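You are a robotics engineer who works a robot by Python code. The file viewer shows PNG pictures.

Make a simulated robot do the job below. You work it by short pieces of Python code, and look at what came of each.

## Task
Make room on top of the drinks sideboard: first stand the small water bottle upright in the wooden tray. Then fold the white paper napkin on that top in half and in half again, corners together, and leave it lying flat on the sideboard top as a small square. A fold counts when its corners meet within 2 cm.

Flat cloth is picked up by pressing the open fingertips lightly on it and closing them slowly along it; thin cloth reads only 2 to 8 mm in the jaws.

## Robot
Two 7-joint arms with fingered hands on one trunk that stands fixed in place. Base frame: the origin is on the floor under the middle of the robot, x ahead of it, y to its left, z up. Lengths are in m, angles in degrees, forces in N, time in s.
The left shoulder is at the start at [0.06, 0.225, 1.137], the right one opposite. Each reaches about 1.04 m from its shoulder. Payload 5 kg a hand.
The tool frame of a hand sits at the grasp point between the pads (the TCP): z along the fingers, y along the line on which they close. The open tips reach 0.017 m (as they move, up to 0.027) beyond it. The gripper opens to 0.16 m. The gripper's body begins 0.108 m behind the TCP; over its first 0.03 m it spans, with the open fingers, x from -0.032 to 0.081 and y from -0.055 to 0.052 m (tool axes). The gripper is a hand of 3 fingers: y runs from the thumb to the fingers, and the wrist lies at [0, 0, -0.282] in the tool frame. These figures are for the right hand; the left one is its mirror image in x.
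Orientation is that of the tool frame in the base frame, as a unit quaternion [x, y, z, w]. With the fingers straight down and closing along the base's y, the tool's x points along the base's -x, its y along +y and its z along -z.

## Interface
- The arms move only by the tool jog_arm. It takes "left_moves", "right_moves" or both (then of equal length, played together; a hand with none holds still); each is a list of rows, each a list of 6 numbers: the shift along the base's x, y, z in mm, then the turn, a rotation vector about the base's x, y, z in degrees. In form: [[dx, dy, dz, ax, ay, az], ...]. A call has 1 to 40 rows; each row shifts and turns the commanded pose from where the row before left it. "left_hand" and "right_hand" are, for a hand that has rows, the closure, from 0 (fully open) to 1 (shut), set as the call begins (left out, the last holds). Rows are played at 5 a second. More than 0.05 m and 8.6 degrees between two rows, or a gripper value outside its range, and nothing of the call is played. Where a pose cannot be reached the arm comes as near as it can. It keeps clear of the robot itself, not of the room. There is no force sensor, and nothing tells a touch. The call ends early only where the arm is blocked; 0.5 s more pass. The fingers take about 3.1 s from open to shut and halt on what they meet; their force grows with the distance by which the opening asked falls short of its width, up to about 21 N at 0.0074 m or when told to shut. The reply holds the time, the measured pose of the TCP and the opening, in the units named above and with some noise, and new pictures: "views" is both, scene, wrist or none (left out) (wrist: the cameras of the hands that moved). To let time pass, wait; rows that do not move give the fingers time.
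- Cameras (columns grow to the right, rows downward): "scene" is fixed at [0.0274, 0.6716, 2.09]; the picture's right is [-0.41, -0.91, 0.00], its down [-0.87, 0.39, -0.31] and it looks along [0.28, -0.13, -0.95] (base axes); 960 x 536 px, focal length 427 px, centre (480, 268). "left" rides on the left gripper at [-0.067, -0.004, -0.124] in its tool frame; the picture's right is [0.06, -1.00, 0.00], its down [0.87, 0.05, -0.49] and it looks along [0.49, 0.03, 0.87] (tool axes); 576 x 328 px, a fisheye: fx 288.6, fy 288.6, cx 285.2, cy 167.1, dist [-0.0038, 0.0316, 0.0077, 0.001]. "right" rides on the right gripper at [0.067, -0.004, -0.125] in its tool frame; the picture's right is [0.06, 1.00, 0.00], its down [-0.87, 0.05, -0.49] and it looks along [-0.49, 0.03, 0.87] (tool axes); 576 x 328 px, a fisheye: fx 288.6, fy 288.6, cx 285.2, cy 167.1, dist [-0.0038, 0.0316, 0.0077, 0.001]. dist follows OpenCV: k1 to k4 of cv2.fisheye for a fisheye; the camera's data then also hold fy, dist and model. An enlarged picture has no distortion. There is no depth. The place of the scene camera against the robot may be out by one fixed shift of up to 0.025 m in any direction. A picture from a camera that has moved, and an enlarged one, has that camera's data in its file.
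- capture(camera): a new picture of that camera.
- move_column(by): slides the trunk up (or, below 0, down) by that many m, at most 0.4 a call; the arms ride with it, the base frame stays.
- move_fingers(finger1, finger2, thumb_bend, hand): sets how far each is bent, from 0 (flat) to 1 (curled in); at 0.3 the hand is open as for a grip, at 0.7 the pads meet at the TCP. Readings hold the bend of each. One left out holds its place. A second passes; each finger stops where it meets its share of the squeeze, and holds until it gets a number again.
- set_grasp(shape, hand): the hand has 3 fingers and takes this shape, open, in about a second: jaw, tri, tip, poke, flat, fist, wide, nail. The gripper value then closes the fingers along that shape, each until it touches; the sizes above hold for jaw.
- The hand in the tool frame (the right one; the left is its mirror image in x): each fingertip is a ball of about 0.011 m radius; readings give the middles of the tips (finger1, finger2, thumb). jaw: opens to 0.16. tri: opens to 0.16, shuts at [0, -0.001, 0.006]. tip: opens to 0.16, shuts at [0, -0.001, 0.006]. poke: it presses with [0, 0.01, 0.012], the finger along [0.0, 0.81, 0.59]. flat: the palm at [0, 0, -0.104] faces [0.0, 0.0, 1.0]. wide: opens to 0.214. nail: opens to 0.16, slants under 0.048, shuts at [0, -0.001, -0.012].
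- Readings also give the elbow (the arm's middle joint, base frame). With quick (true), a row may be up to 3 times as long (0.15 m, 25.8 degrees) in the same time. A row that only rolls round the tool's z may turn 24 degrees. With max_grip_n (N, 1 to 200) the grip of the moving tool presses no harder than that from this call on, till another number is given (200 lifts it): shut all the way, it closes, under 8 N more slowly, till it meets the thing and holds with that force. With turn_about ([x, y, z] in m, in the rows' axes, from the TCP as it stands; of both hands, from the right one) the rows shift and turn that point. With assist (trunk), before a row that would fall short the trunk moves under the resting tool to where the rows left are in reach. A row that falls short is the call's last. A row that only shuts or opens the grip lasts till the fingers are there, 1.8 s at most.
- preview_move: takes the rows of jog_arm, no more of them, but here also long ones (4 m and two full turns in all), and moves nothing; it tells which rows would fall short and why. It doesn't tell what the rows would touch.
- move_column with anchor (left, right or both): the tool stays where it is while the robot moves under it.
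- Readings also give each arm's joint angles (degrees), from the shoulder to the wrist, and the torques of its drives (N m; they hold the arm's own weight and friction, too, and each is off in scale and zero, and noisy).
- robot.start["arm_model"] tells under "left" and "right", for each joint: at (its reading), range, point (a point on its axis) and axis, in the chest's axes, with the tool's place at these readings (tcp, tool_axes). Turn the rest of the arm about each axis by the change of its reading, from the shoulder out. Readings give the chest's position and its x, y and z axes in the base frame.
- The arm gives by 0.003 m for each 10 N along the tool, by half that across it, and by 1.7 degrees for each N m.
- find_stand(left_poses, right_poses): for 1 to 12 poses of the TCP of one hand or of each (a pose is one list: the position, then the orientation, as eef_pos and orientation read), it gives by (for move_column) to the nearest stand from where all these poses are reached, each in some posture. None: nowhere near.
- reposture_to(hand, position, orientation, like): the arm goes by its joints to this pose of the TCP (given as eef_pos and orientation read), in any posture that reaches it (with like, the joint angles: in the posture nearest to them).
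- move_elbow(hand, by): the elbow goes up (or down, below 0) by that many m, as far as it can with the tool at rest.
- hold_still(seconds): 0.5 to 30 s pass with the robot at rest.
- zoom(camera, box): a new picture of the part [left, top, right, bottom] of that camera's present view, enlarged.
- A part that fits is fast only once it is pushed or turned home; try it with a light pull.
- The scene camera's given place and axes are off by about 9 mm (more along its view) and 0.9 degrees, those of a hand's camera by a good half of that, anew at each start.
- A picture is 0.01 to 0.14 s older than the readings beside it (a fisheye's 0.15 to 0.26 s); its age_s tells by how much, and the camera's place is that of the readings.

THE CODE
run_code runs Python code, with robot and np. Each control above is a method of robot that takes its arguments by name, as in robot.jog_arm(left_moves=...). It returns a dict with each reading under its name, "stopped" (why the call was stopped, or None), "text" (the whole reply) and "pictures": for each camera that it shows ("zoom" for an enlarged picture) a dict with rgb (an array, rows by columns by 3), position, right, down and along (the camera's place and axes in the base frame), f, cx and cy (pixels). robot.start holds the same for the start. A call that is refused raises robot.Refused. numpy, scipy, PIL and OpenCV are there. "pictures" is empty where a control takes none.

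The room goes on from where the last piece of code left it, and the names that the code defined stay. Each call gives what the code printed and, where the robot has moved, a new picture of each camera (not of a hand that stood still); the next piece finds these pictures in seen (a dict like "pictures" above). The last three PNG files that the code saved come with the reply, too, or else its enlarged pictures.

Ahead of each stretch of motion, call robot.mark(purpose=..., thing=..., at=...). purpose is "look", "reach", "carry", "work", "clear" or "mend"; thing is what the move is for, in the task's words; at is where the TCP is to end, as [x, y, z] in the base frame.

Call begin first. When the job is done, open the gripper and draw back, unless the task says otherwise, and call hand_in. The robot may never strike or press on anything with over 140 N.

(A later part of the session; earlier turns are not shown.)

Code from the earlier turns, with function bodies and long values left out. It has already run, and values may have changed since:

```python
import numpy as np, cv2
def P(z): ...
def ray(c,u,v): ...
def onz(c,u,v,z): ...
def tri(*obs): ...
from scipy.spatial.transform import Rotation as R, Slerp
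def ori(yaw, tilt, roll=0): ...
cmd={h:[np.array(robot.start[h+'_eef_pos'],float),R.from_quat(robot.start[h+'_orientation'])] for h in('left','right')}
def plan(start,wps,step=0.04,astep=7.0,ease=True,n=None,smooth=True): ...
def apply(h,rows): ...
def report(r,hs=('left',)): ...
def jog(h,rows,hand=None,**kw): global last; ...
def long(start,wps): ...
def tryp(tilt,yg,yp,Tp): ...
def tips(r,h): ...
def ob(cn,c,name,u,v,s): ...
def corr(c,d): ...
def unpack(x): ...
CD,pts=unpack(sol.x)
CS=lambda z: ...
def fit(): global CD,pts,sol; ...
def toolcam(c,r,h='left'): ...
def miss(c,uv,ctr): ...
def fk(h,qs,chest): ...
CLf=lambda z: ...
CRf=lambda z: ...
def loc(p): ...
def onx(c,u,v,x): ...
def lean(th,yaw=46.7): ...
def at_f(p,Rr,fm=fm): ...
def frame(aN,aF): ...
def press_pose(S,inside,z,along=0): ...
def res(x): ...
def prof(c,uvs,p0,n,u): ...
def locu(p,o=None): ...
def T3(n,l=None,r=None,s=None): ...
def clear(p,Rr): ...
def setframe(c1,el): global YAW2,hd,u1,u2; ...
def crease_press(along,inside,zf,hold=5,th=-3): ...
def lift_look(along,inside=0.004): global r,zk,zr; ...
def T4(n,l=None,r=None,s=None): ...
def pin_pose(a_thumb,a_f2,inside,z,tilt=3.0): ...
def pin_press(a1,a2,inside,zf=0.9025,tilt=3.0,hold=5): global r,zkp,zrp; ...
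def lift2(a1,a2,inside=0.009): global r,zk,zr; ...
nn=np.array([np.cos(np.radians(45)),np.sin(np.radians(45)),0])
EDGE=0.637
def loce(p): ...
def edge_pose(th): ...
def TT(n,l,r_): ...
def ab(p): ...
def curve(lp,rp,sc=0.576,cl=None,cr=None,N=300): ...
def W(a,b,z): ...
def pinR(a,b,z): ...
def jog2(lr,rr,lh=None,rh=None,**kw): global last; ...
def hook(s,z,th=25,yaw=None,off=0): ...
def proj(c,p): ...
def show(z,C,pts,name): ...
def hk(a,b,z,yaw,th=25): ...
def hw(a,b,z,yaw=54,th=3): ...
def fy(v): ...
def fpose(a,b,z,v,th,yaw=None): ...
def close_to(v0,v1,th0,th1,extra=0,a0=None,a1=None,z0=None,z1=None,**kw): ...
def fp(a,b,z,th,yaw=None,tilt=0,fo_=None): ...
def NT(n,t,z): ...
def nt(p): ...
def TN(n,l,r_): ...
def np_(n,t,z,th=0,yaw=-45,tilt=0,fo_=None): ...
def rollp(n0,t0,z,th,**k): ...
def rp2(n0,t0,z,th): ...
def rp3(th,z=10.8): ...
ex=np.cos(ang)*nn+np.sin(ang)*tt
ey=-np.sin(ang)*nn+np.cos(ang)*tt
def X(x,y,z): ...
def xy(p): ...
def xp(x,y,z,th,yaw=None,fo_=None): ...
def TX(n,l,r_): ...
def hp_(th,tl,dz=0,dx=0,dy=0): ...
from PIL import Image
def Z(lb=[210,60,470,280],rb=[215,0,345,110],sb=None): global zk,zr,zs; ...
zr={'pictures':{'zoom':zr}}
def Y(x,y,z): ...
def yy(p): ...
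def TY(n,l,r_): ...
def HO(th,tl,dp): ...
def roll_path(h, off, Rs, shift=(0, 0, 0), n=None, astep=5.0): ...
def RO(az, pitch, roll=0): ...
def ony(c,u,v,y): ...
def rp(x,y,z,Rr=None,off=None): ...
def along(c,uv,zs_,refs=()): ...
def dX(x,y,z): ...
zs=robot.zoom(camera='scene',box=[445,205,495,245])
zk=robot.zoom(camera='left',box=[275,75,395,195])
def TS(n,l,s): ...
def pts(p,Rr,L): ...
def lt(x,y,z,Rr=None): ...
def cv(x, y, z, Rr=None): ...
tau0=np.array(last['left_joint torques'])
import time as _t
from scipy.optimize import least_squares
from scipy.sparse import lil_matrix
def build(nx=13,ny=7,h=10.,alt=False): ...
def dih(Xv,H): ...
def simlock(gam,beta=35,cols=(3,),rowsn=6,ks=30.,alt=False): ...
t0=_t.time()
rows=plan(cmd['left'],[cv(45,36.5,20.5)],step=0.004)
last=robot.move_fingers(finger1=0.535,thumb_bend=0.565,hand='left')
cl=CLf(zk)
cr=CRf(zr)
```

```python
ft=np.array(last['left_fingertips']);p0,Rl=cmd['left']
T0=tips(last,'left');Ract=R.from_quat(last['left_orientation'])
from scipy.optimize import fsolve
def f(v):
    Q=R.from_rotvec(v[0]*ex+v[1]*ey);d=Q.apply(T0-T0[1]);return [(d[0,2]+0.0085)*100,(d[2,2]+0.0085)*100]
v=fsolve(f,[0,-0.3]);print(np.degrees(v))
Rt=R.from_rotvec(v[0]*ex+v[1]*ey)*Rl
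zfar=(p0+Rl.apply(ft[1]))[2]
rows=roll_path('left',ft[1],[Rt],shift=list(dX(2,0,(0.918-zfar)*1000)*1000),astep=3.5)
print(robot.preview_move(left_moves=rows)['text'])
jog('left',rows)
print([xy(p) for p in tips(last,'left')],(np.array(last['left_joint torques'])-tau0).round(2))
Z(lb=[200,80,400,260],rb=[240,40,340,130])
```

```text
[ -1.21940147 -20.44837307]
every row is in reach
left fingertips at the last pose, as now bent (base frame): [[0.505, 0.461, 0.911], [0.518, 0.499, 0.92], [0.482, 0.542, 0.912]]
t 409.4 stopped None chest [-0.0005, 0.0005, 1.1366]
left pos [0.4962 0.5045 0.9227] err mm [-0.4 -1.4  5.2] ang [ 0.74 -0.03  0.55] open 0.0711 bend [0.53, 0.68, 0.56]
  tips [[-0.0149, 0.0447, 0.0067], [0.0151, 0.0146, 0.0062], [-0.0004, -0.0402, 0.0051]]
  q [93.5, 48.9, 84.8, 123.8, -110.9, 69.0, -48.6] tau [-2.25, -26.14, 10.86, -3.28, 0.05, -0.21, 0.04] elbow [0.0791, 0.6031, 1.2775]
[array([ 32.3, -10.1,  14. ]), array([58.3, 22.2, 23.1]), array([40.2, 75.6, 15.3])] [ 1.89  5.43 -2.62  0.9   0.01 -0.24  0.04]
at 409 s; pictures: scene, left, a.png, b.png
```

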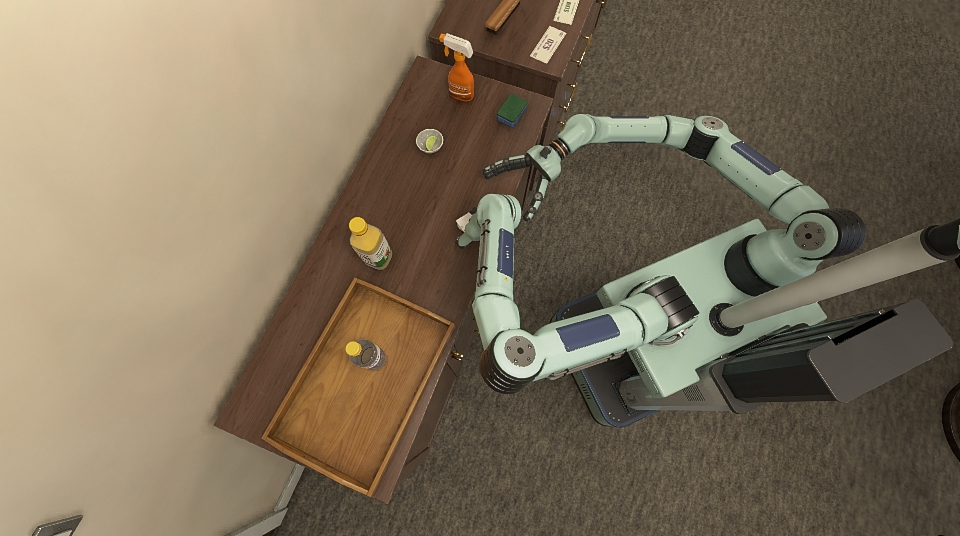

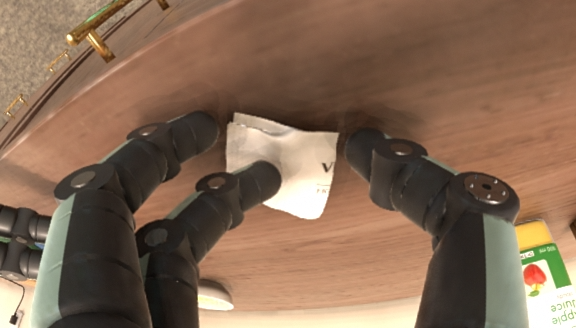

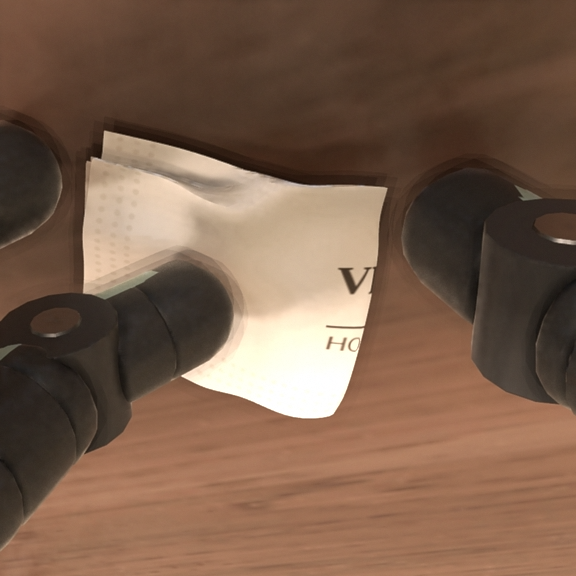

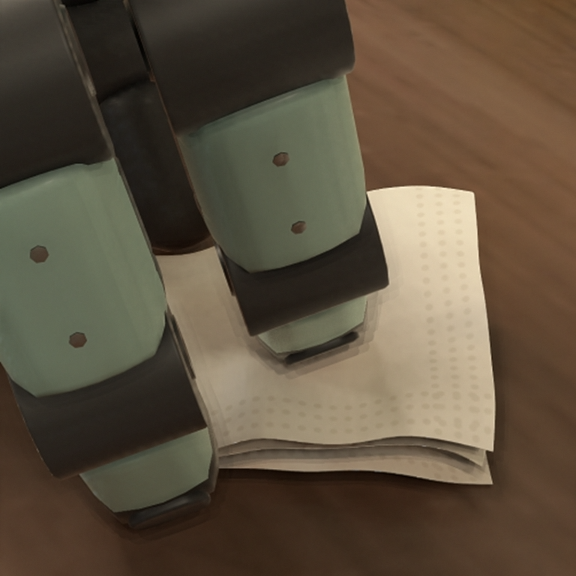

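```python
cl=CLf(zk)
print('inner corner',xy(onz(cl,90,158,0.906)),'tab',xy(onz(cl,104,131,0.905)),'MF',xy(onz(cl,387,187,0.905)))
jog('left',[[0,0,1.2,0,0,0],[0,0,1.2,0,0,0]])
print([xy(p) for p in tips(last,'left')],(np.array(last['left_joint torques'])-tau0).round(2))
last=robot.move_fingers(finger1=0.612,thumb_bend=0.622,hand='left');report(last)
print([xy(p) for p in tips(last,'left')])
Z(lb=[200,80,400,260],rb=[240,40,340,130])
```

```text
inner corner [33.8  3.6  6. ] tab [28.1  6.8  5. ] MF [39.9 59.9  5. ]
t 410.1 stopped None chest [0.0, 0.001, 1.1369]
left pos [0.4969 0.5051 0.9226] err mm [ 0.3 -0.8  2.7] ang [ 0.29 -0.02  0.36] open 0.0707 bend [0.53, 0.68, 0.55]
  tips [[-0.0149, 0.0447, 0.0067], [0.0151, 0.0146, 0.0062], [0.0004, -0.0406, 0.005]]
  q [93.6, 48.9, 84.9, 123.5, -110.4, 68.9, -49.0] tau [-2.7, -27.26, 13.79, -3.72, -0.24, -0.48, 0.0] elbow [0.0791, 0.6031, 1.2775]
[array([33. , -9.9, 14.3]), array([59.2, 22.4, 23.1]), array([41.9, 76.3, 15.2])] [ 1.44  4.31  0.31  0.46 -0.28 -0.51  0.  ]
t 411.2 stopped None chest [-0.0001, 0.0009, 1.1371]
left pos [0.4969 0.5052 0.9228] err mm [ 0.3 -0.7  2.9] ang [ 0.18 -0.05  0.34] open 0.0446 bend [0.61, 0.68, 0.62]
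  tips [[-0.0152, 0.0294, 0.0069], [0.0151, 0.0146, 0.0062], [-0.0011, -0.0291, 0.005]]
  q [93.6, 49.0, 84.9, 123.5, -110.3, 68.9, -49.1] tau [-3.09, -27.93, 13.43, -3.38, -0.31, -0.38, 0.02] elbow [0.079, 0.603, 1.275]
[array([32. ,  5.4, 13.2]), array([59.2, 22.5, 23.3]), array([41.2, 64.8, 15.6])]
at 411 s; pictures: scene, left, a.png, b.png
```

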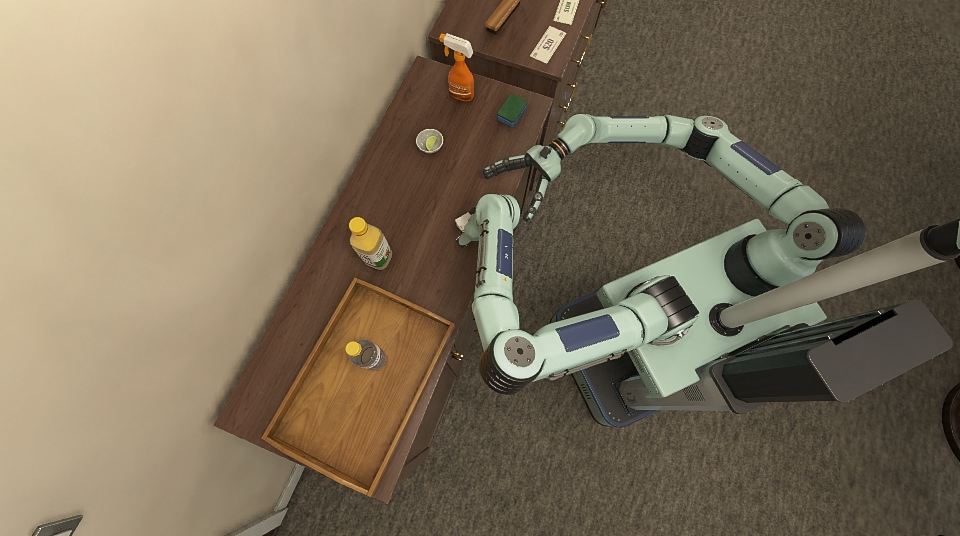

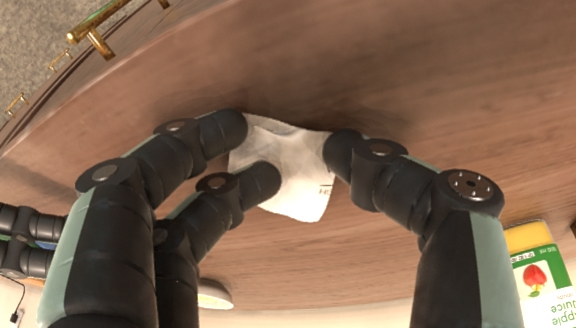

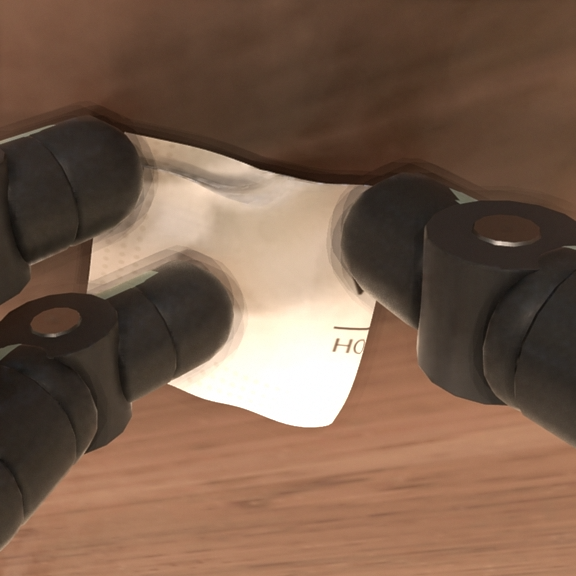

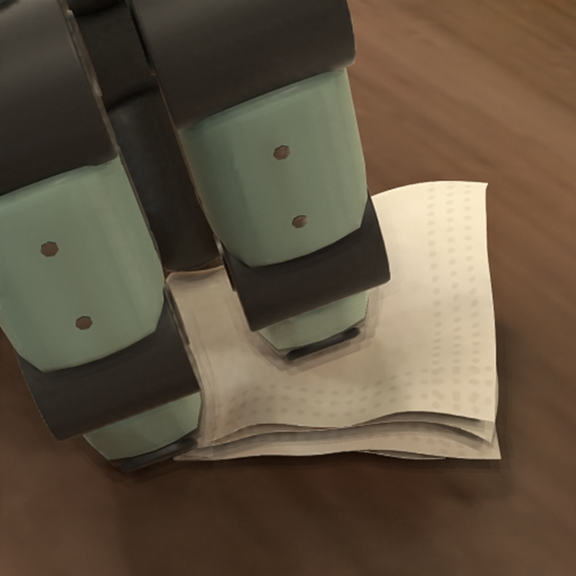

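```python
ft=np.array(last['left_fingertips'])
rows=roll_path('left',ft[0],[R.from_rotvec(np.radians(-1.9)*ex)*cmd['left'][1]],n=2)
jog('left',rows)
print([xy(p) for p in tips(last,'left')])
last=robot.move_fingers(finger1=0.635,thumb_bend=0.648,hand='left');report(last)
print([xy(p) for p in tips(last,'left')])
Z(lb=[200,80,400,260],rb=[240,40,340,130])
```

```text
t 412.0 stopped None chest [0.0, 0.0008, 1.1371]
left pos [0.4972 0.5059 0.9216] err mm [ 0.8 -0.7  2.7] ang [ 0.44 -0.03  0.3 ] open 0.0436 bend [0.61, 0.68, 0.62]
  tips [[-0.0152, 0.0294, 0.0069], [0.0151, 0.0146, 0.0062], [-0.0001, -0.0278, 0.0037]]
  q [94.9, 49.9, 85.7, 122.9, -108.8, 67.9, -50.5] tau [-2.99, -26.35, 12.46, -2.49, -0.1, -0.32, 0.11] elbow [0.0742, 0.604, 1.272]
[array([32.5,  5.7, 12.9]), array([59.7, 23.1, 22.5]), array([42.3, 64.1, 15.3])]
t 413.3 stopped None chest [-0.0001, 0.0009, 1.137]
left pos [0.4958 0.5071 0.9225] err mm [-0.6  0.5  3.6] ang [ 0.31 -0.06  0.38] open 0.036 bend [0.63, 0.68, 0.63]
  tips [[-0.0152, 0.0251, 0.0067], [0.0151, 0.0146, 0.0062], [0.0001, -0.0245, 0.005]]
  q [95.0, 49.9, 85.9, 123.0, -108.7, 67.9, -50.5] tau [-2.61, -28.03, 13.46, -3.23, -0.13, -0.36, -0.02] elbow [0.0742, 0.604, 1.272]
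[array([31.4, 11.6, 13.6]), array([58.9, 24.7, 23.4]), array([42.2, 62.3, 15.3])]
at 413 s; pictures: scene, left, a.png, b.png
```

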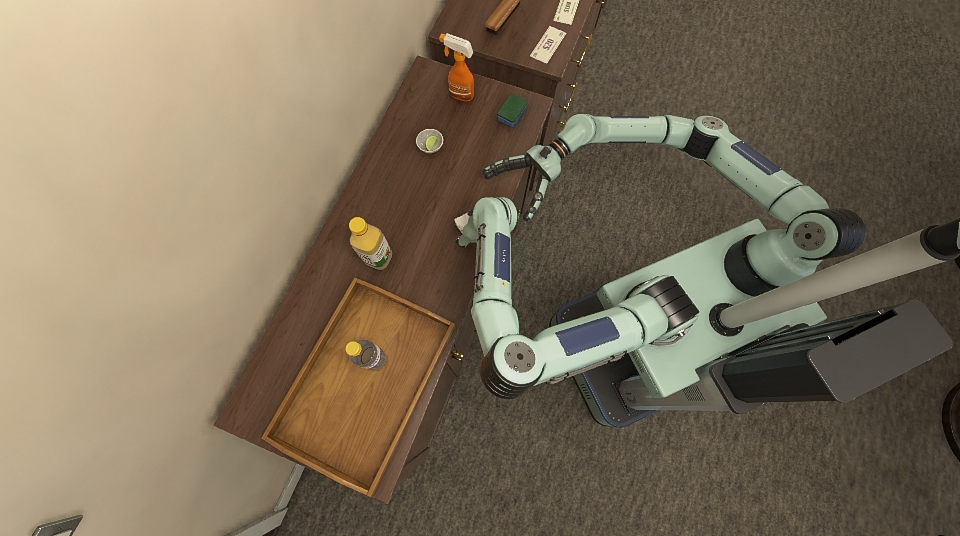

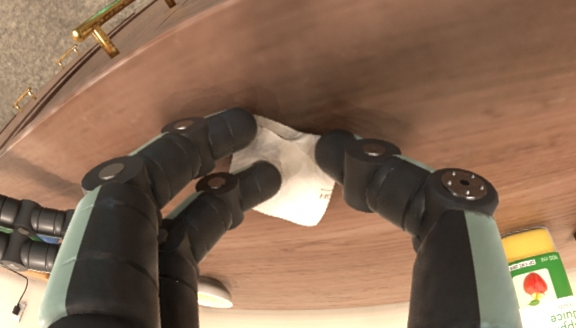

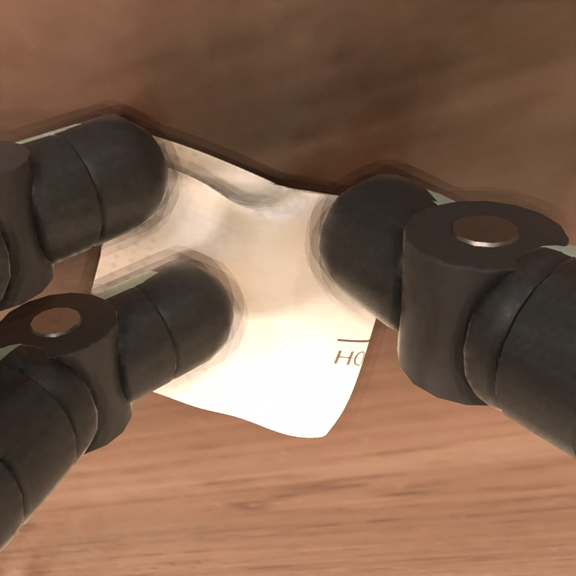

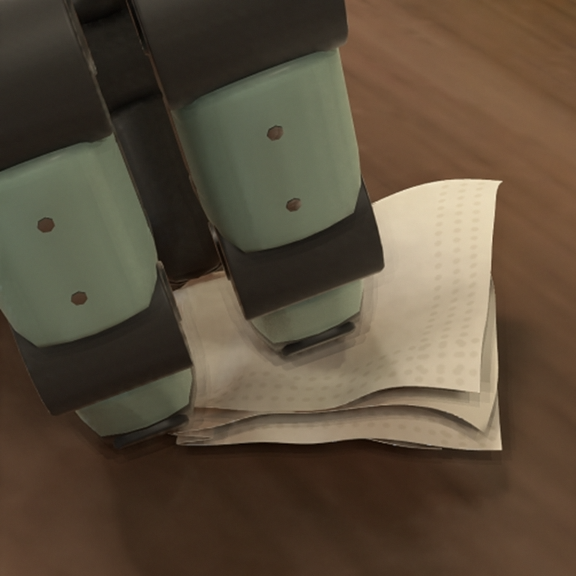

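```python
ft=np.array(last['left_fingertips']);T0=tips(last,'left')
ax=T0[2]-T0[0];ax[2]=0;ax/=np.linalg.norm(ax)
Q=R.from_rotvec(np.radians(10.5)*ax)
print('far dz',(Q.apply(T0[1]-T0[0])-(T0[1]-T0[0]))[2])
rows=roll_path('left',ft[0],[Q*cmd['left'][1]],shift=[0,0,-2.5],astep=3)
jog('left',rows)
print([xy(p) for p in tips(last,'left')])
Z(lb=[200,80,400,260],rb=[240,40,340,130]);Image.fromarray(P(zk)['rgb']).save('c.png')
last=robot.move_fingers(finger1=0.665,thumb_bend=0.675,hand='left');report(last)
print([xy(p) for p in tips(last,'left')])
Z(lb=[200,80,400,260],rb=[240,40,340,130])
```

```text
far dz -0.004568078960556032
t 415.0 stopped None chest [-0.002, -0.0007, 1.136]
left pos [0.5012 0.5055 0.9215] err mm [ 1.3 -1.7  6.1] ang [ 0.36 -0.11  0.45] open 0.0356 bend [0.63, 0.68, 0.65]
  tips [[-0.0145, 0.0235, 0.0065], [0.015, 0.0132, 0.0066], [0.0001, -0.0245, 0.005]]
  q [85.9, 47.7, 80.0, 113.6, -100.1, 76.8, -60.3] tau [-3.77, -25.92, 9.46, -1.8, 0.27, -0.05, 0.11] elbow [0.12, 0.5968, 1.288]
[array([34.9, 10. , 13.8]), array([63.1, 22.7, 18.4]), array([45.4, 59.1, 15.3])]
t 416.3 stopped None chest [-0.0016, -0.0007, 1.1359]
left pos [0.5019 0.5058 0.9198] err mm [ 2.  -1.4  4.4] ang [ 0.02 -0.19  0.42] open 0.0178 bend [0.69, 0.69, 0.67]
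  tips [[-0.0144, 0.0132, 0.0047], [0.015, 0.0132, 0.0066], [-0.0001, -0.0158, 0.0039]]
  q [86.1, 47.9, 80.1, 113.6, -99.9, 76.5, -60.4] tau [-1.74, -28.7, 10.11, -3.06, -0.19, 0.27, 0.08] elbow [0.1177, 0.5972, 1.2805]
[array([34.6, 20.3, 13.4]), array([63.8, 22.7, 16.7]), array([46.4, 50.4, 15. ])]
at 417 s; pictures: scene, left, c.png, a.png, b.png
```

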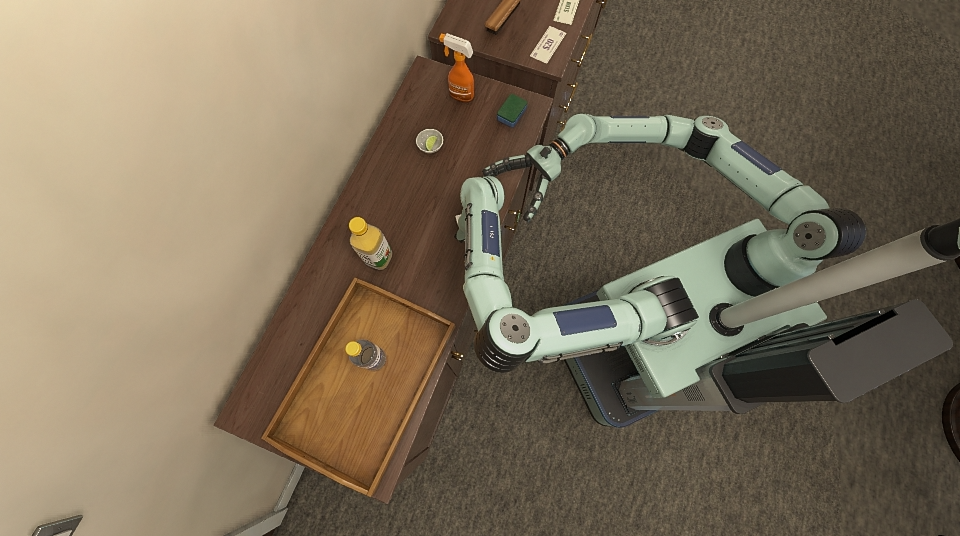

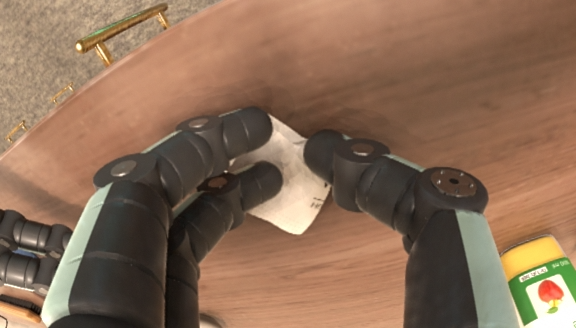

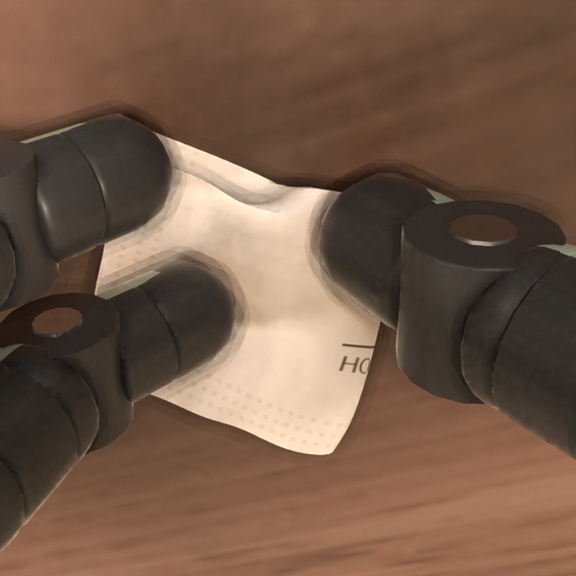

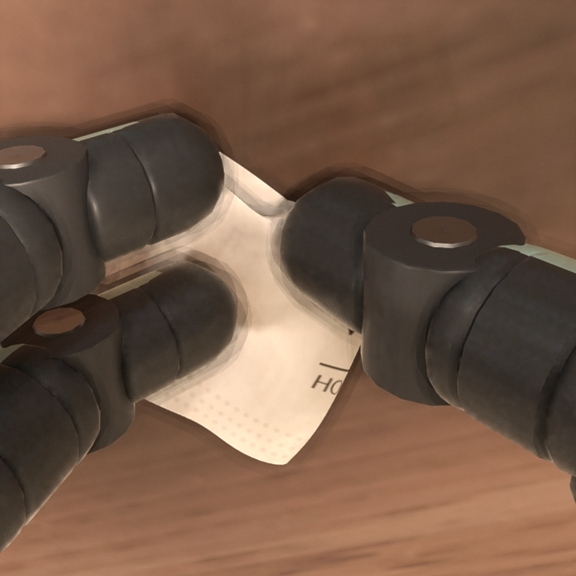

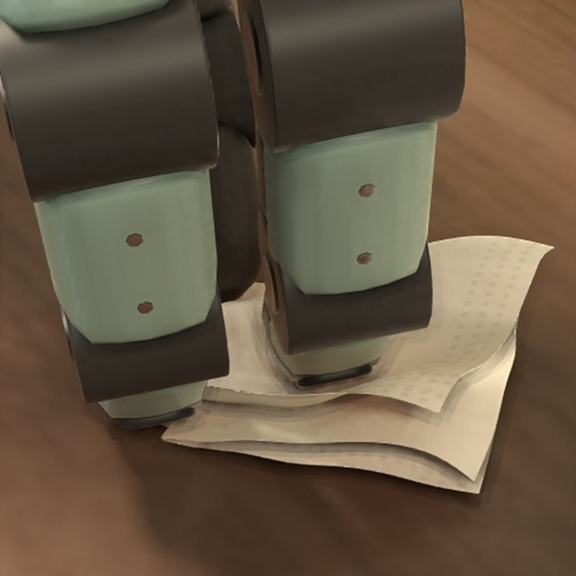

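```python
robot.mark(purpose='clear',thing='white paper napkin',at=[float(x) for x in cv(30,37,60)[0]])
p0,Rl=cmd['left']
rows=plan(cmd['left'],[(p0+dX(0,0,9),Rl),(p0+dX(-6,0,24),Rl),(p0+dX(-20,0,52),Rl)],step=0.008)
jog('left',rows)
last=robot.move_fingers(finger1=0.58,finger2=0.58,thumb_bend=0.58,hand='left')
print([xy(p) for p in tips(last,'left')])
Z(lb=[220,90,360,230],rb=[250,45,345,125],sb=[445,205,495,245])
```

```text
t 419.3 stopped None chest [0.0004, -0.0, 1.1369]
left pos [0.4815 0.4995 0.9704] err mm [ 0.2 -0.2  3. ] ang [-0.   -0.08  0.42] open 0.0238 bend [0.66, 0.68, 0.66]
  tips [[-0.0152, 0.0186, 0.0055], [0.015, 0.0132, 0.0066], [-0.0005, -0.0182, 0.0036]]
  q [91.0, 43.4, 87.5, 115.6, -95.1, 79.6, -63.0] tau [-3.27, -28.06, 13.37, -4.69, -0.02, -0.07, 0.06] elbow [0.0965, 0.585, 1.3118]
[array([14.6, -0.1, 63.9]), array([44.5,  1.7, 68.8]), array([24.3, 74.8, 62.9])]
at 420 s; pictures: scene, left, a.png, b.png, c.png
```

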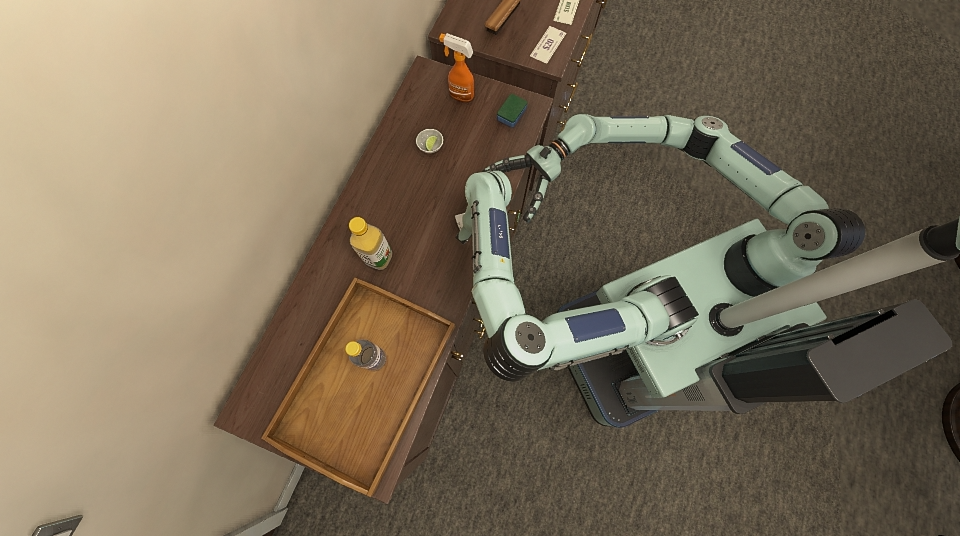

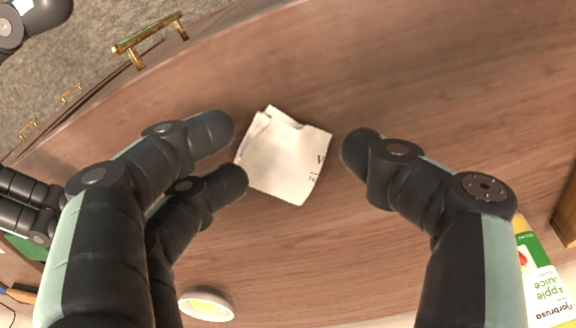

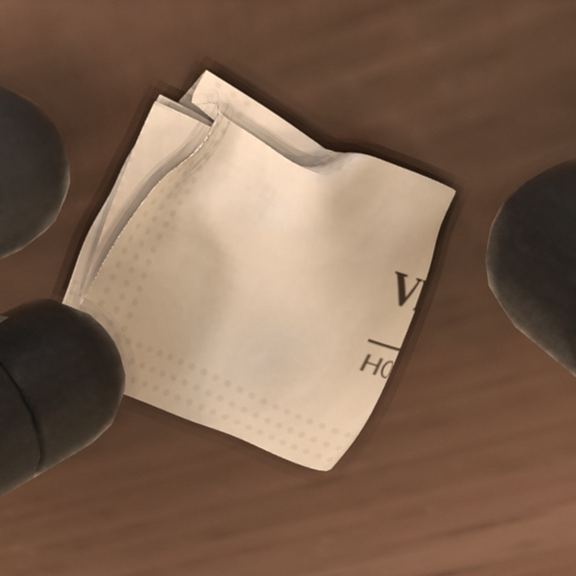

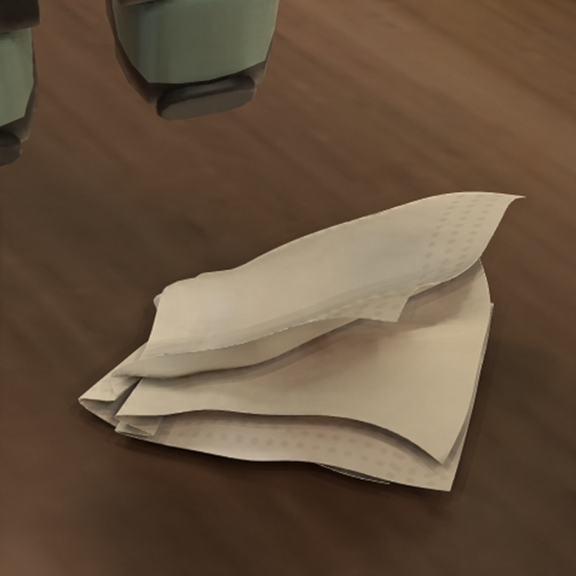

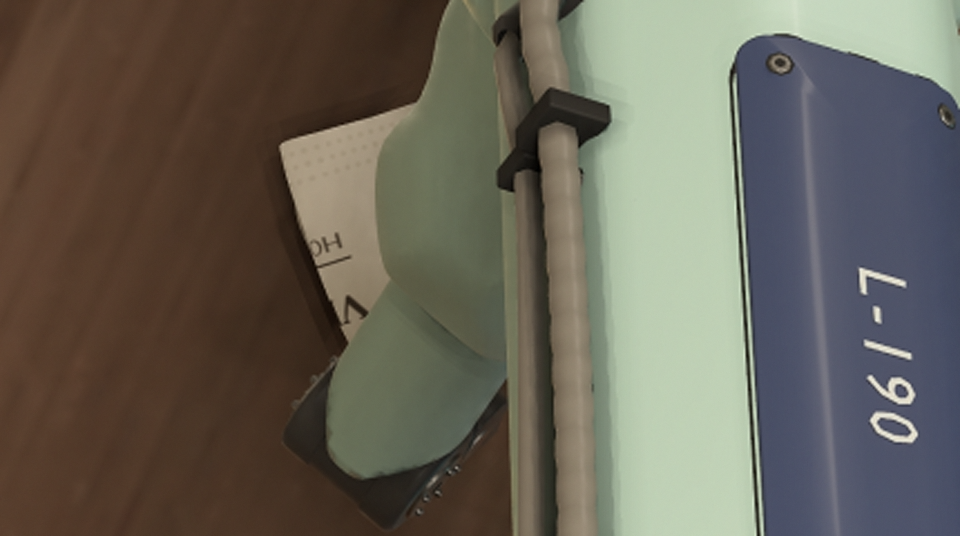

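```python
cl=CLf(zk);cr=CRf(zr);cs=CS(zs)
NF=TX('NF',(329,471),(524,197));TS('NF s',(329,471),(279,144));TX('tab',(206,69),(79,400));TX('inner top',(160,95),(116,415));TX('MF',(455,190),(205,272))
print('top layer edge')
for o in curve([(218,115),(195,150),(165,176),(135,212),(105,258),(87,292)],[(140,360),(200,348),(260,335),(320,320),(360,318),(398,321)],sc=1): print(round(o[0]*1000,1),xy(o[1]),o[2].round())
print('layer 2 edge')
for o in curve([(148,118),(130,155),(112,200),(95,255),(84,285)],[(116,415),(200,410),(280,415),(350,418),(390,430),(446,463)],sc=1): print(round(o[0]*1000,1),xy(o[1]),o[2].round())
print('end edge top')
for o in curve([(130,397),(180,418),(240,441),(290,462)],[(398,321),(408,298),(440,285),(470,265),(490,235),(510,205),(524,197)],sc=1): print(round(o[0]*1000,1),xy(o[1]),o[2].round())
print('NO');along(cr,(398,321),(20,25,30,35));print('NI');along(cr,(446,463),(4,8,12));print('UI');along(cr,(450,491),(2,5,8));print('UO?');along(cr,(388,483),(1,3))
print('UF?');along(cr,(492,303),(2,5))
```

```text
NF [106.5  46.7  28. ] [0.0022, 0.0022]
NF s [108.   46.4  23.7] [0.0002, 0.0002]
tab [31.6 22.5  6.1] [0.0012, 0.0012]
inner top [36.6 14.9  7.7] [0.0018, 0.0018]
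MF [56.  67.1  4.4] [0.002, 0.002]
top layer edge
3.1 [40.  25.1 10.6] [140. 360.]
0.6 [41.7 21.1 14.4] [140. 360.]
0.0 [44.1 16.2 18.1] [155. 357.]
0.0 [48.8 11.5 22. ] [189. 350.]
0.0 [55.3  6.6 26.5] [236. 340.]
0.0 [60.3  3.6 29.5] [275. 331.]
layer 2 edge
0.1 [37.9 12.8 10. ] [116. 415.]
0.1 [43.8  9.6 12.4] [155. 413.]
0.0 [51.5  6.3 14.8] [207. 410.]
0.0 [62.4  2.6 16.2] [282. 415.]
0.0 [68.6  0.3 17.2] [326. 417.]
end edge top
0.0 [82.   9.8 31.9] [415. 295.]
0.0 [88.9 18.3 29.7] [447. 281.]
0.1 [96.1 29.2 28. ] [475. 257.]
0.0 [101.3  38.8  27.9] [493. 230.]
NO
   [83.5 23.5 20. ] []
   [81.2 14.6 25. ] []
   [78.9  5.6 30. ] []
   [76.5 -3.3 35. ] []
NI
   [90.5  7.3  4. ] []
   [88.6  1.4  8. ] []
   [86.8 -4.6 12. ] []
UI
   [90.4  2.4  2. ] []
   [89.1 -1.8  5. ] []
   [87.7 -6.1  8. ] []
UO?
   [81.3  6.3  1. ] []
   [80.5  3.5  3. ] []
UF?
   [110.9  62.1   2. ] []
   [109.2  56.6   5. ] []
at 420 s; pictures: none, as the robot has not moved
```

```python
Z(lb=[250,95,340,160],rb=[255,70,300,115],sb=[450,208,480,236])
```

```text
at 420 s; pictures: a.png, b.png, c.png
```

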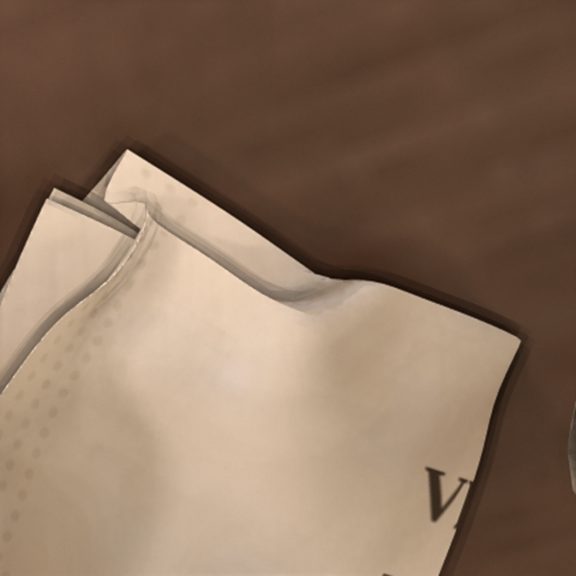

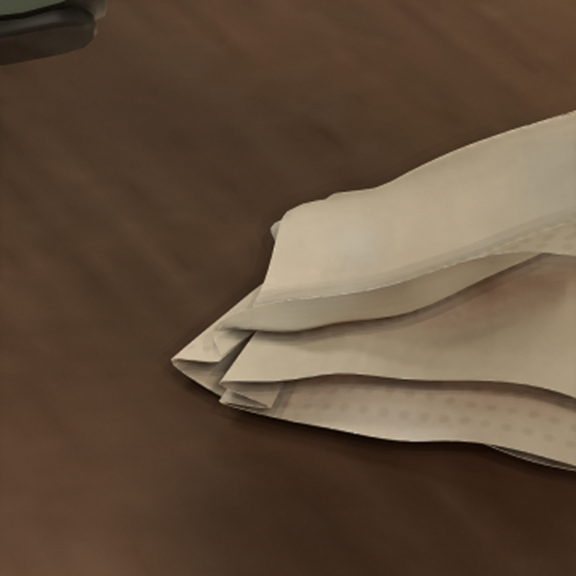

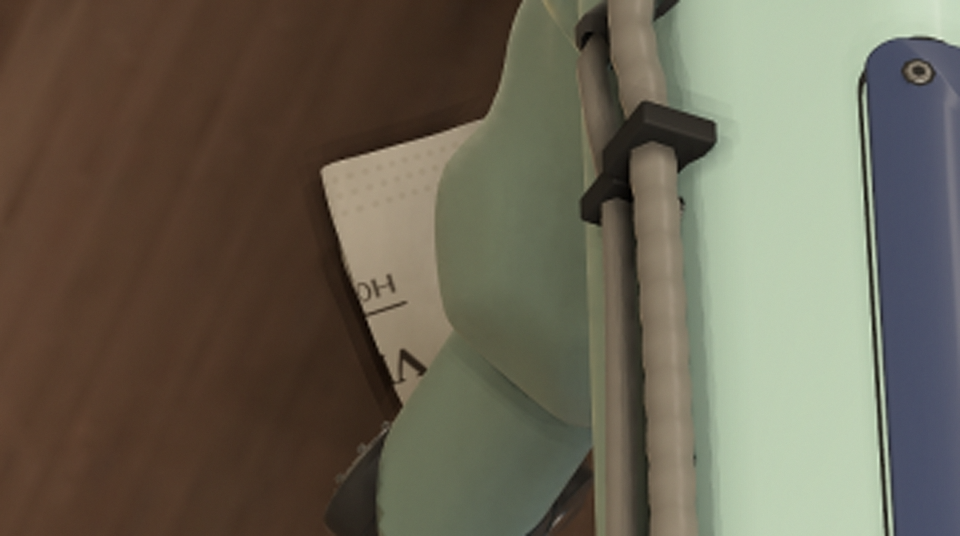

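```python
tt=np.array([-1,1,0])/np.sqrt(2)
def E_(n,t,z): return (EDGE+n/1000)*nn+t/1000*tt+np.array([0,0,0.9+z/1000])
def en(p): p=np.array(p);return np.array([(p@nn-EDGE)*1000,p@tt*1000,(p[2]-0.9)*1000]).round(1)
print(en(X(63.8,25.2,0)))
fm_=np.array([0,0.0138,0.006])
print({k:[round(x) for x in j['range']] for k,j in enumerate(robot.start['arm_model']['left']['joints'])} if 'joints' in robot.start['arm_model']['left'] else robot.start['arm_model']['left'].keys())
for t in (-20,-50,-80):
    rr=plan(cmd['left'],[at_f(E_(50,t/2,20),ori(-120,0),fm_),at_f(E_(12,t,20),lean(0,-45),fm_),at_f(E_(4,t,15),lean(45,-45),fm_),at_f(E_(17,t,15),lean(-28,-45),fm_)],step=0.2,astep=8.3,ease=False,smooth=False)
    print(t,len(rr),robot.preview_move(left_moves=rr[:40])['text'][:400])
zk=robot.zoom(camera='left',box=[60,0,260,130]);zr=robot.zoom(camera='right',box=[110,20,330,328])
Image.fromarray(P(zk)['rgb']).save('a.png');Image.fromarray(P(zr)['rgb']).save('b.png')
zs=robot.zoom(camera='scene',box=[440,130,600,350]);Image.fromarray(P(zs)['rgb']).save('c.png')
```

```text
[ 87.3 -12.7   0. ]
dict_keys(['at', 'range', 'point', 'axis', 'slides', 'tcp', 'tool_axes'])
-20 28 left hand would fall short: row 19 (row 19: joint 4 at its end (1 is at the shoulder); short by 0.004 m and 8.0 degrees; another posture of the arm reaches the last pose; with assist the robot looks for a place from which the rows are in reach)
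left fingertips at the last pose, as now bent (base frame): [[0.502, 0.451, 0.906], [0.48, 0.472, 0.906], [0.445, 0.416, 0.942]]
-50 28 left hand would fall short: row 19 (row 19: joint 4 at its end (1 is at the shoulder); short by 0.003 m and 3.0 degrees; another posture of the arm reaches the last pose; with assist the robot looks for a place from which the rows are in reach)
left fingertips at the last pose, as now bent (base frame): [[0.522, 0.429, 0.906], [0.501, 0.45, 0.906], [0.466, 0.394, 0.942]]
-80 28 every row is in reach
left fingertips at the last pose, as now bent (base frame): [[0.544, 0.409, 0.906], [0.523, 0.43, 0.906], [0.488, 0.373, 0.942]]
at 420 s; pictures: scene, a.png, b.png, c.png
```

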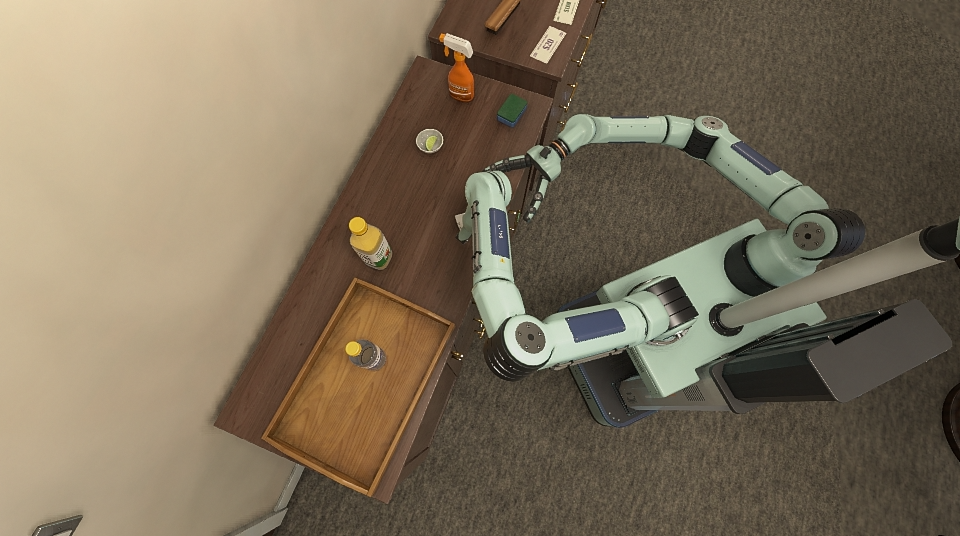

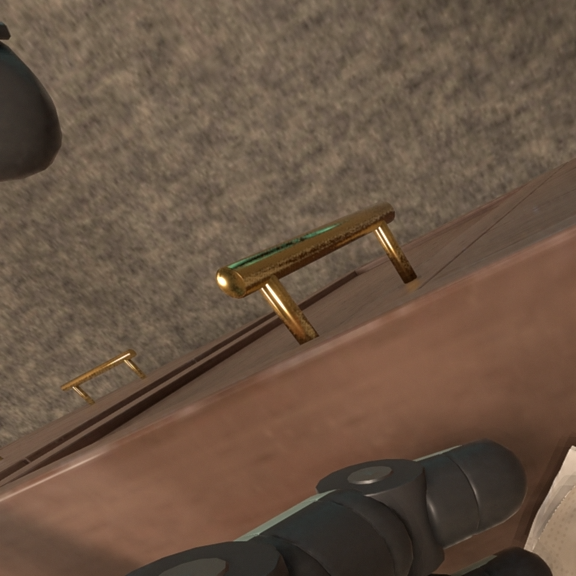

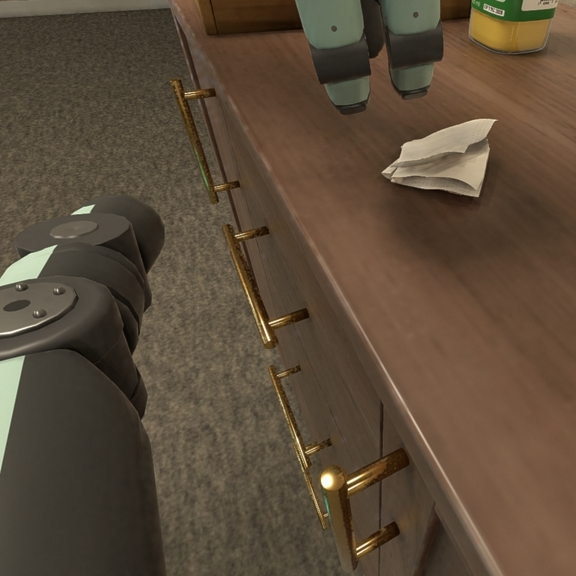

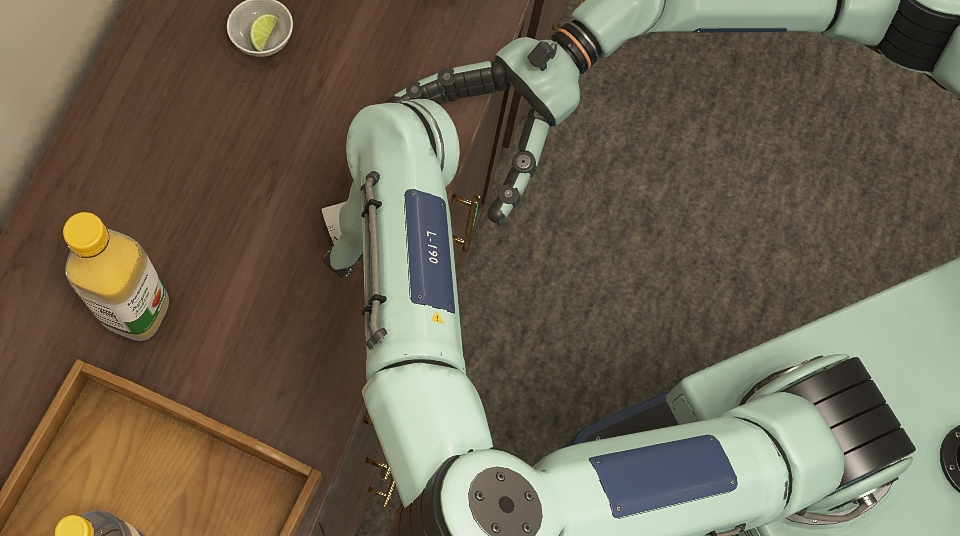

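```python
cl=CLf(zk);cr=CRf(zr)
for n_,l,r_ in [('handle top',(228,282),(332,481)),('handle bottom',(388,211),(345,562))]:
    p,e=tri((cl,*l),(cr,*r_));print(n_,en(p),e)
for uv in [(20,485),(200,402),(400,312),(560,235)]: print('L edge',en(onz(cl,*uv,0.9)))
for uv in [(490,570),(400,400),(330,280),(260,160)]: print('R edge',en(onz(cr,*uv,0.9)))
for o in curve([(20,490),(100,452),(200,405)],[(495,576),(400,405),(330,285),(260,165)],sc=1): print(round(o[0]*1000,1),en(o[1]))
```

```text
handle top [ -30.4 -133.9  -61.2] [0.0004, 0.0004]
handle bottom [ -32.4 -130.8 -229.7] [0.0026, 0.0026]
L edge [  -2.8 -226.4    0. ]
L edge [  -2.  -128.1    0. ]
L edge [ -0.8 -43.6   0. ]
L edge [-1.1 11.8  0. ]
R edge [  -1.9 -201.2    0. ]
R edge [  -0.4 -140.7    0. ]
R edge [ -1.5 -69.2   0. ]
R edge [-3.3 53.5  0. ]
1.3 [  -4.2 -204.    15.6]
0.0 [  -1.2 -182.4   -1. ]
0.0 [  -1.  -131.2   -2.2]
at 420 s; pictures: none, as the robot has not moved
```

```python
sc=robot.capture(camera='scene')['pictures']['scene'];cS=corr(sc,CD['S'])
for uv in [(497,117),(511,95),(528,102),(514,127)]: print('sponge',en(onz(cS,*uv,0.92)))
ON=X(36.6,14.9,0);aN=np.radians(-20);vx=np.cos(aN)*ex+np.sin(aN)*ey;vy=-np.sin(aN)*ex+np.cos(aN)*ey
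def N_(x,y,z): return ON+x/1000*vx+y/1000*vy+np.array([0,0,z/1000])
def nf(p): d=np.array(p)-ON;return (np.array([d@vx,d@vy,d[2]])*1000).round(1)
RN=ori(-178,0);print(RN.apply([0,1,0])@vy,RN.apply([1,0,0])@vx)
side2=(E_(-30,-232,52),RO(107,12))
rr=plan(cmd['right'],[(cmd['right'][0]+np.array([0.01,-0.05,0.01]),RO(106,14)),side2])
lr=plan(cmd['left'],[at_f(N_(17,19,52),RN,fm_)])
print(len(rr),len(lr));print(robot.preview_move(right_moves=rr)['text']);print(robot.preview_move(left_moves=lr)['text'])
```

```text
sponge [ 145.5 -385.8   20. ]
sponge [ 133.3 -483.5   20. ]
sponge [  71.7 -477.4   20. ]
sponge [  81.1 -369.7   20. ]
-1.0 1.0
6 6
every row is in reach
right fingertips at the last pose, as now bent (base frame): [[0.677, 0.301, 0.964], [0.679, 0.295, 0.935], [0.504, 0.242, 0.95]]
every row is in reach
left fingertips at the last pose, as now bent (base frame): [[0.503, 0.48, 0.954], [0.533, 0.481, 0.954], [0.515, 0.554, 0.955]]
at 420 s; pictures: scene
```

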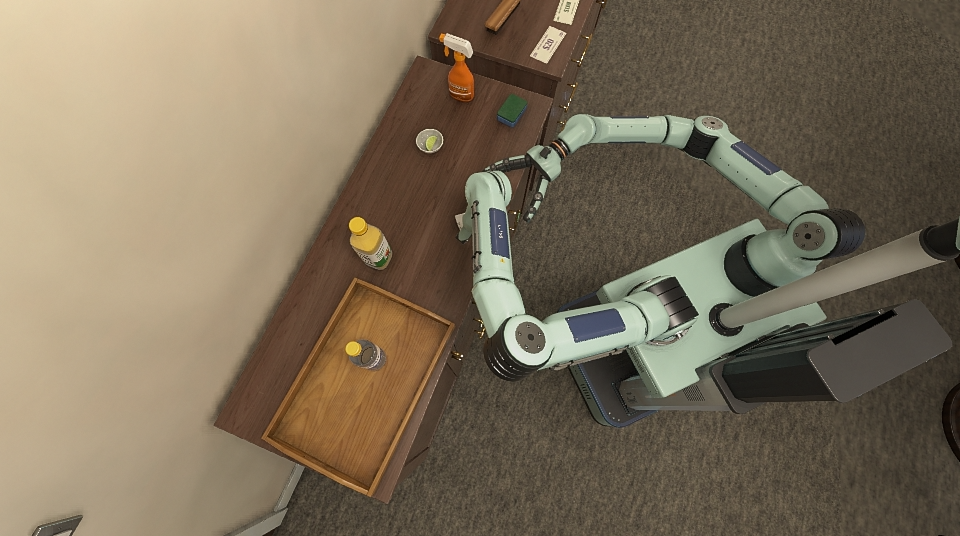

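```python
import warnings;warnings.filterwarnings('ignore')
def safe(*a,**k):
    try: return simlock(*a,**k)
    except Exception as e: return str(e)
for ks in (10.,40.):
  for gam,cols,rn in [(30,(3,4,5),6),(40,(3,4,5),6),(50,(3,4,5),6),(40,(3,4),6),(50,(3,4,5),4)]:
    print(ks,gam,cols,rn,safe(gam,beta=30,cols=cols,rowsn=rn,ks=ks))
```

```text
10.0 30 (3, 4, 5) 6 (array([19.6, 20.4, 22.5]), 11)
10.0 40 (3, 4, 5) 6 (array([11.8, 11.7, 13.5]), 22)
10.0 50 (3, 4, 5) 6 (array([7.2, 6.1, 7.1]), 38)
10.0 40 (3, 4) 6 (array([7.6, 7.1, 9.2]), 27)
10.0 50 (3, 4, 5) 4 (array([13.6, 14. , 15.1]), 19)
40.0 30 (3, 4, 5) 6 (array([25.9, 27.2, 30.3]), 2)
40.0 40 (3, 4, 5) 6 (array([3.5, 1.7, 3. ]), 28)
40.0 50 (3, 4, 5) 6 (array([2.7, 0.5, 1.1]), 44)
40.0 40 (3, 4) 6 (array([2.8, 1.2, 3.1]), 33)
40.0 50 (3, 4, 5) 4 (array([24.3, 26.3, 29.9]), 2)
at 420 s; pictures: none, as the robot has not moved
```

```python
robot.mark(purpose='reach',thing='white paper napkin',at=[float(x) for x in at_f(N_(23,24,20),RN,fm_)[0]])
lr=plan(cmd['left'],[at_f(N_(17,24,52),RN,fm_)],n=8)
rr=plan(cmd['right'],[(cmd['right'][0]+np.array([0.01,-0.05,0.01]),RO(106,14)),side2],n=8)
jog2(lr,rr,lh=0.96,rh=0.45)
print([nf(p) for p in tips(last,'left')])
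Z(lb=[200,80,400,260],rb=[170,30,290,130])
```

```text
t 422.3 stopped None chest [0.0006, -0.0, 1.1371]
left pos [0.5169 0.5209 0.9588] err mm [ 1.4 -0.9  0.8] ang [-0.    0.11  0.06] open 0.0065 bend [0.7, 0.69, 0.69]
  tips [[-0.0153, 0.0118, 0.0054], [0.0151, 0.0138, 0.0046], [-0.0004, -0.012, 0.0032]]
  q [75.0, 44.6, 73.7, 98.2, -92.5, 91.8, -100.7] tau [-4.97, -32.7, 13.03, -5.18, 0.03, 0.17, 0.01] elbow [0.17, 0.5729, 1.3039]
right pos [0.5918 0.2651 0.9525] err mm [-1.5 -0.1  0.5] ang [-0.22 -0.16 -0.05] open 0.0877 bend [0.49, 0.49, 0.47]
  tips [[0.0151, 0.0527, 0.0064], [-0.0149, 0.0531, 0.0059], [-0.0004, -0.0573, 0.0057]]
  q [18.0, 103.4, 79.3, 69.8, -54.5, 62.0, -4.8] tau [-11.64, -24.83, 11.52, 4.98, 1.51, 0.14, 0.03] elbow [0.4425, -0.2696, 1.0154]
[array([ 3.1, 25.1, 53.4]), array([33.5, 23.1, 54.2]), array([18. , 48.9, 55.6])]
at 422 s; pictures: scene, right, left, a.png, b.png
```

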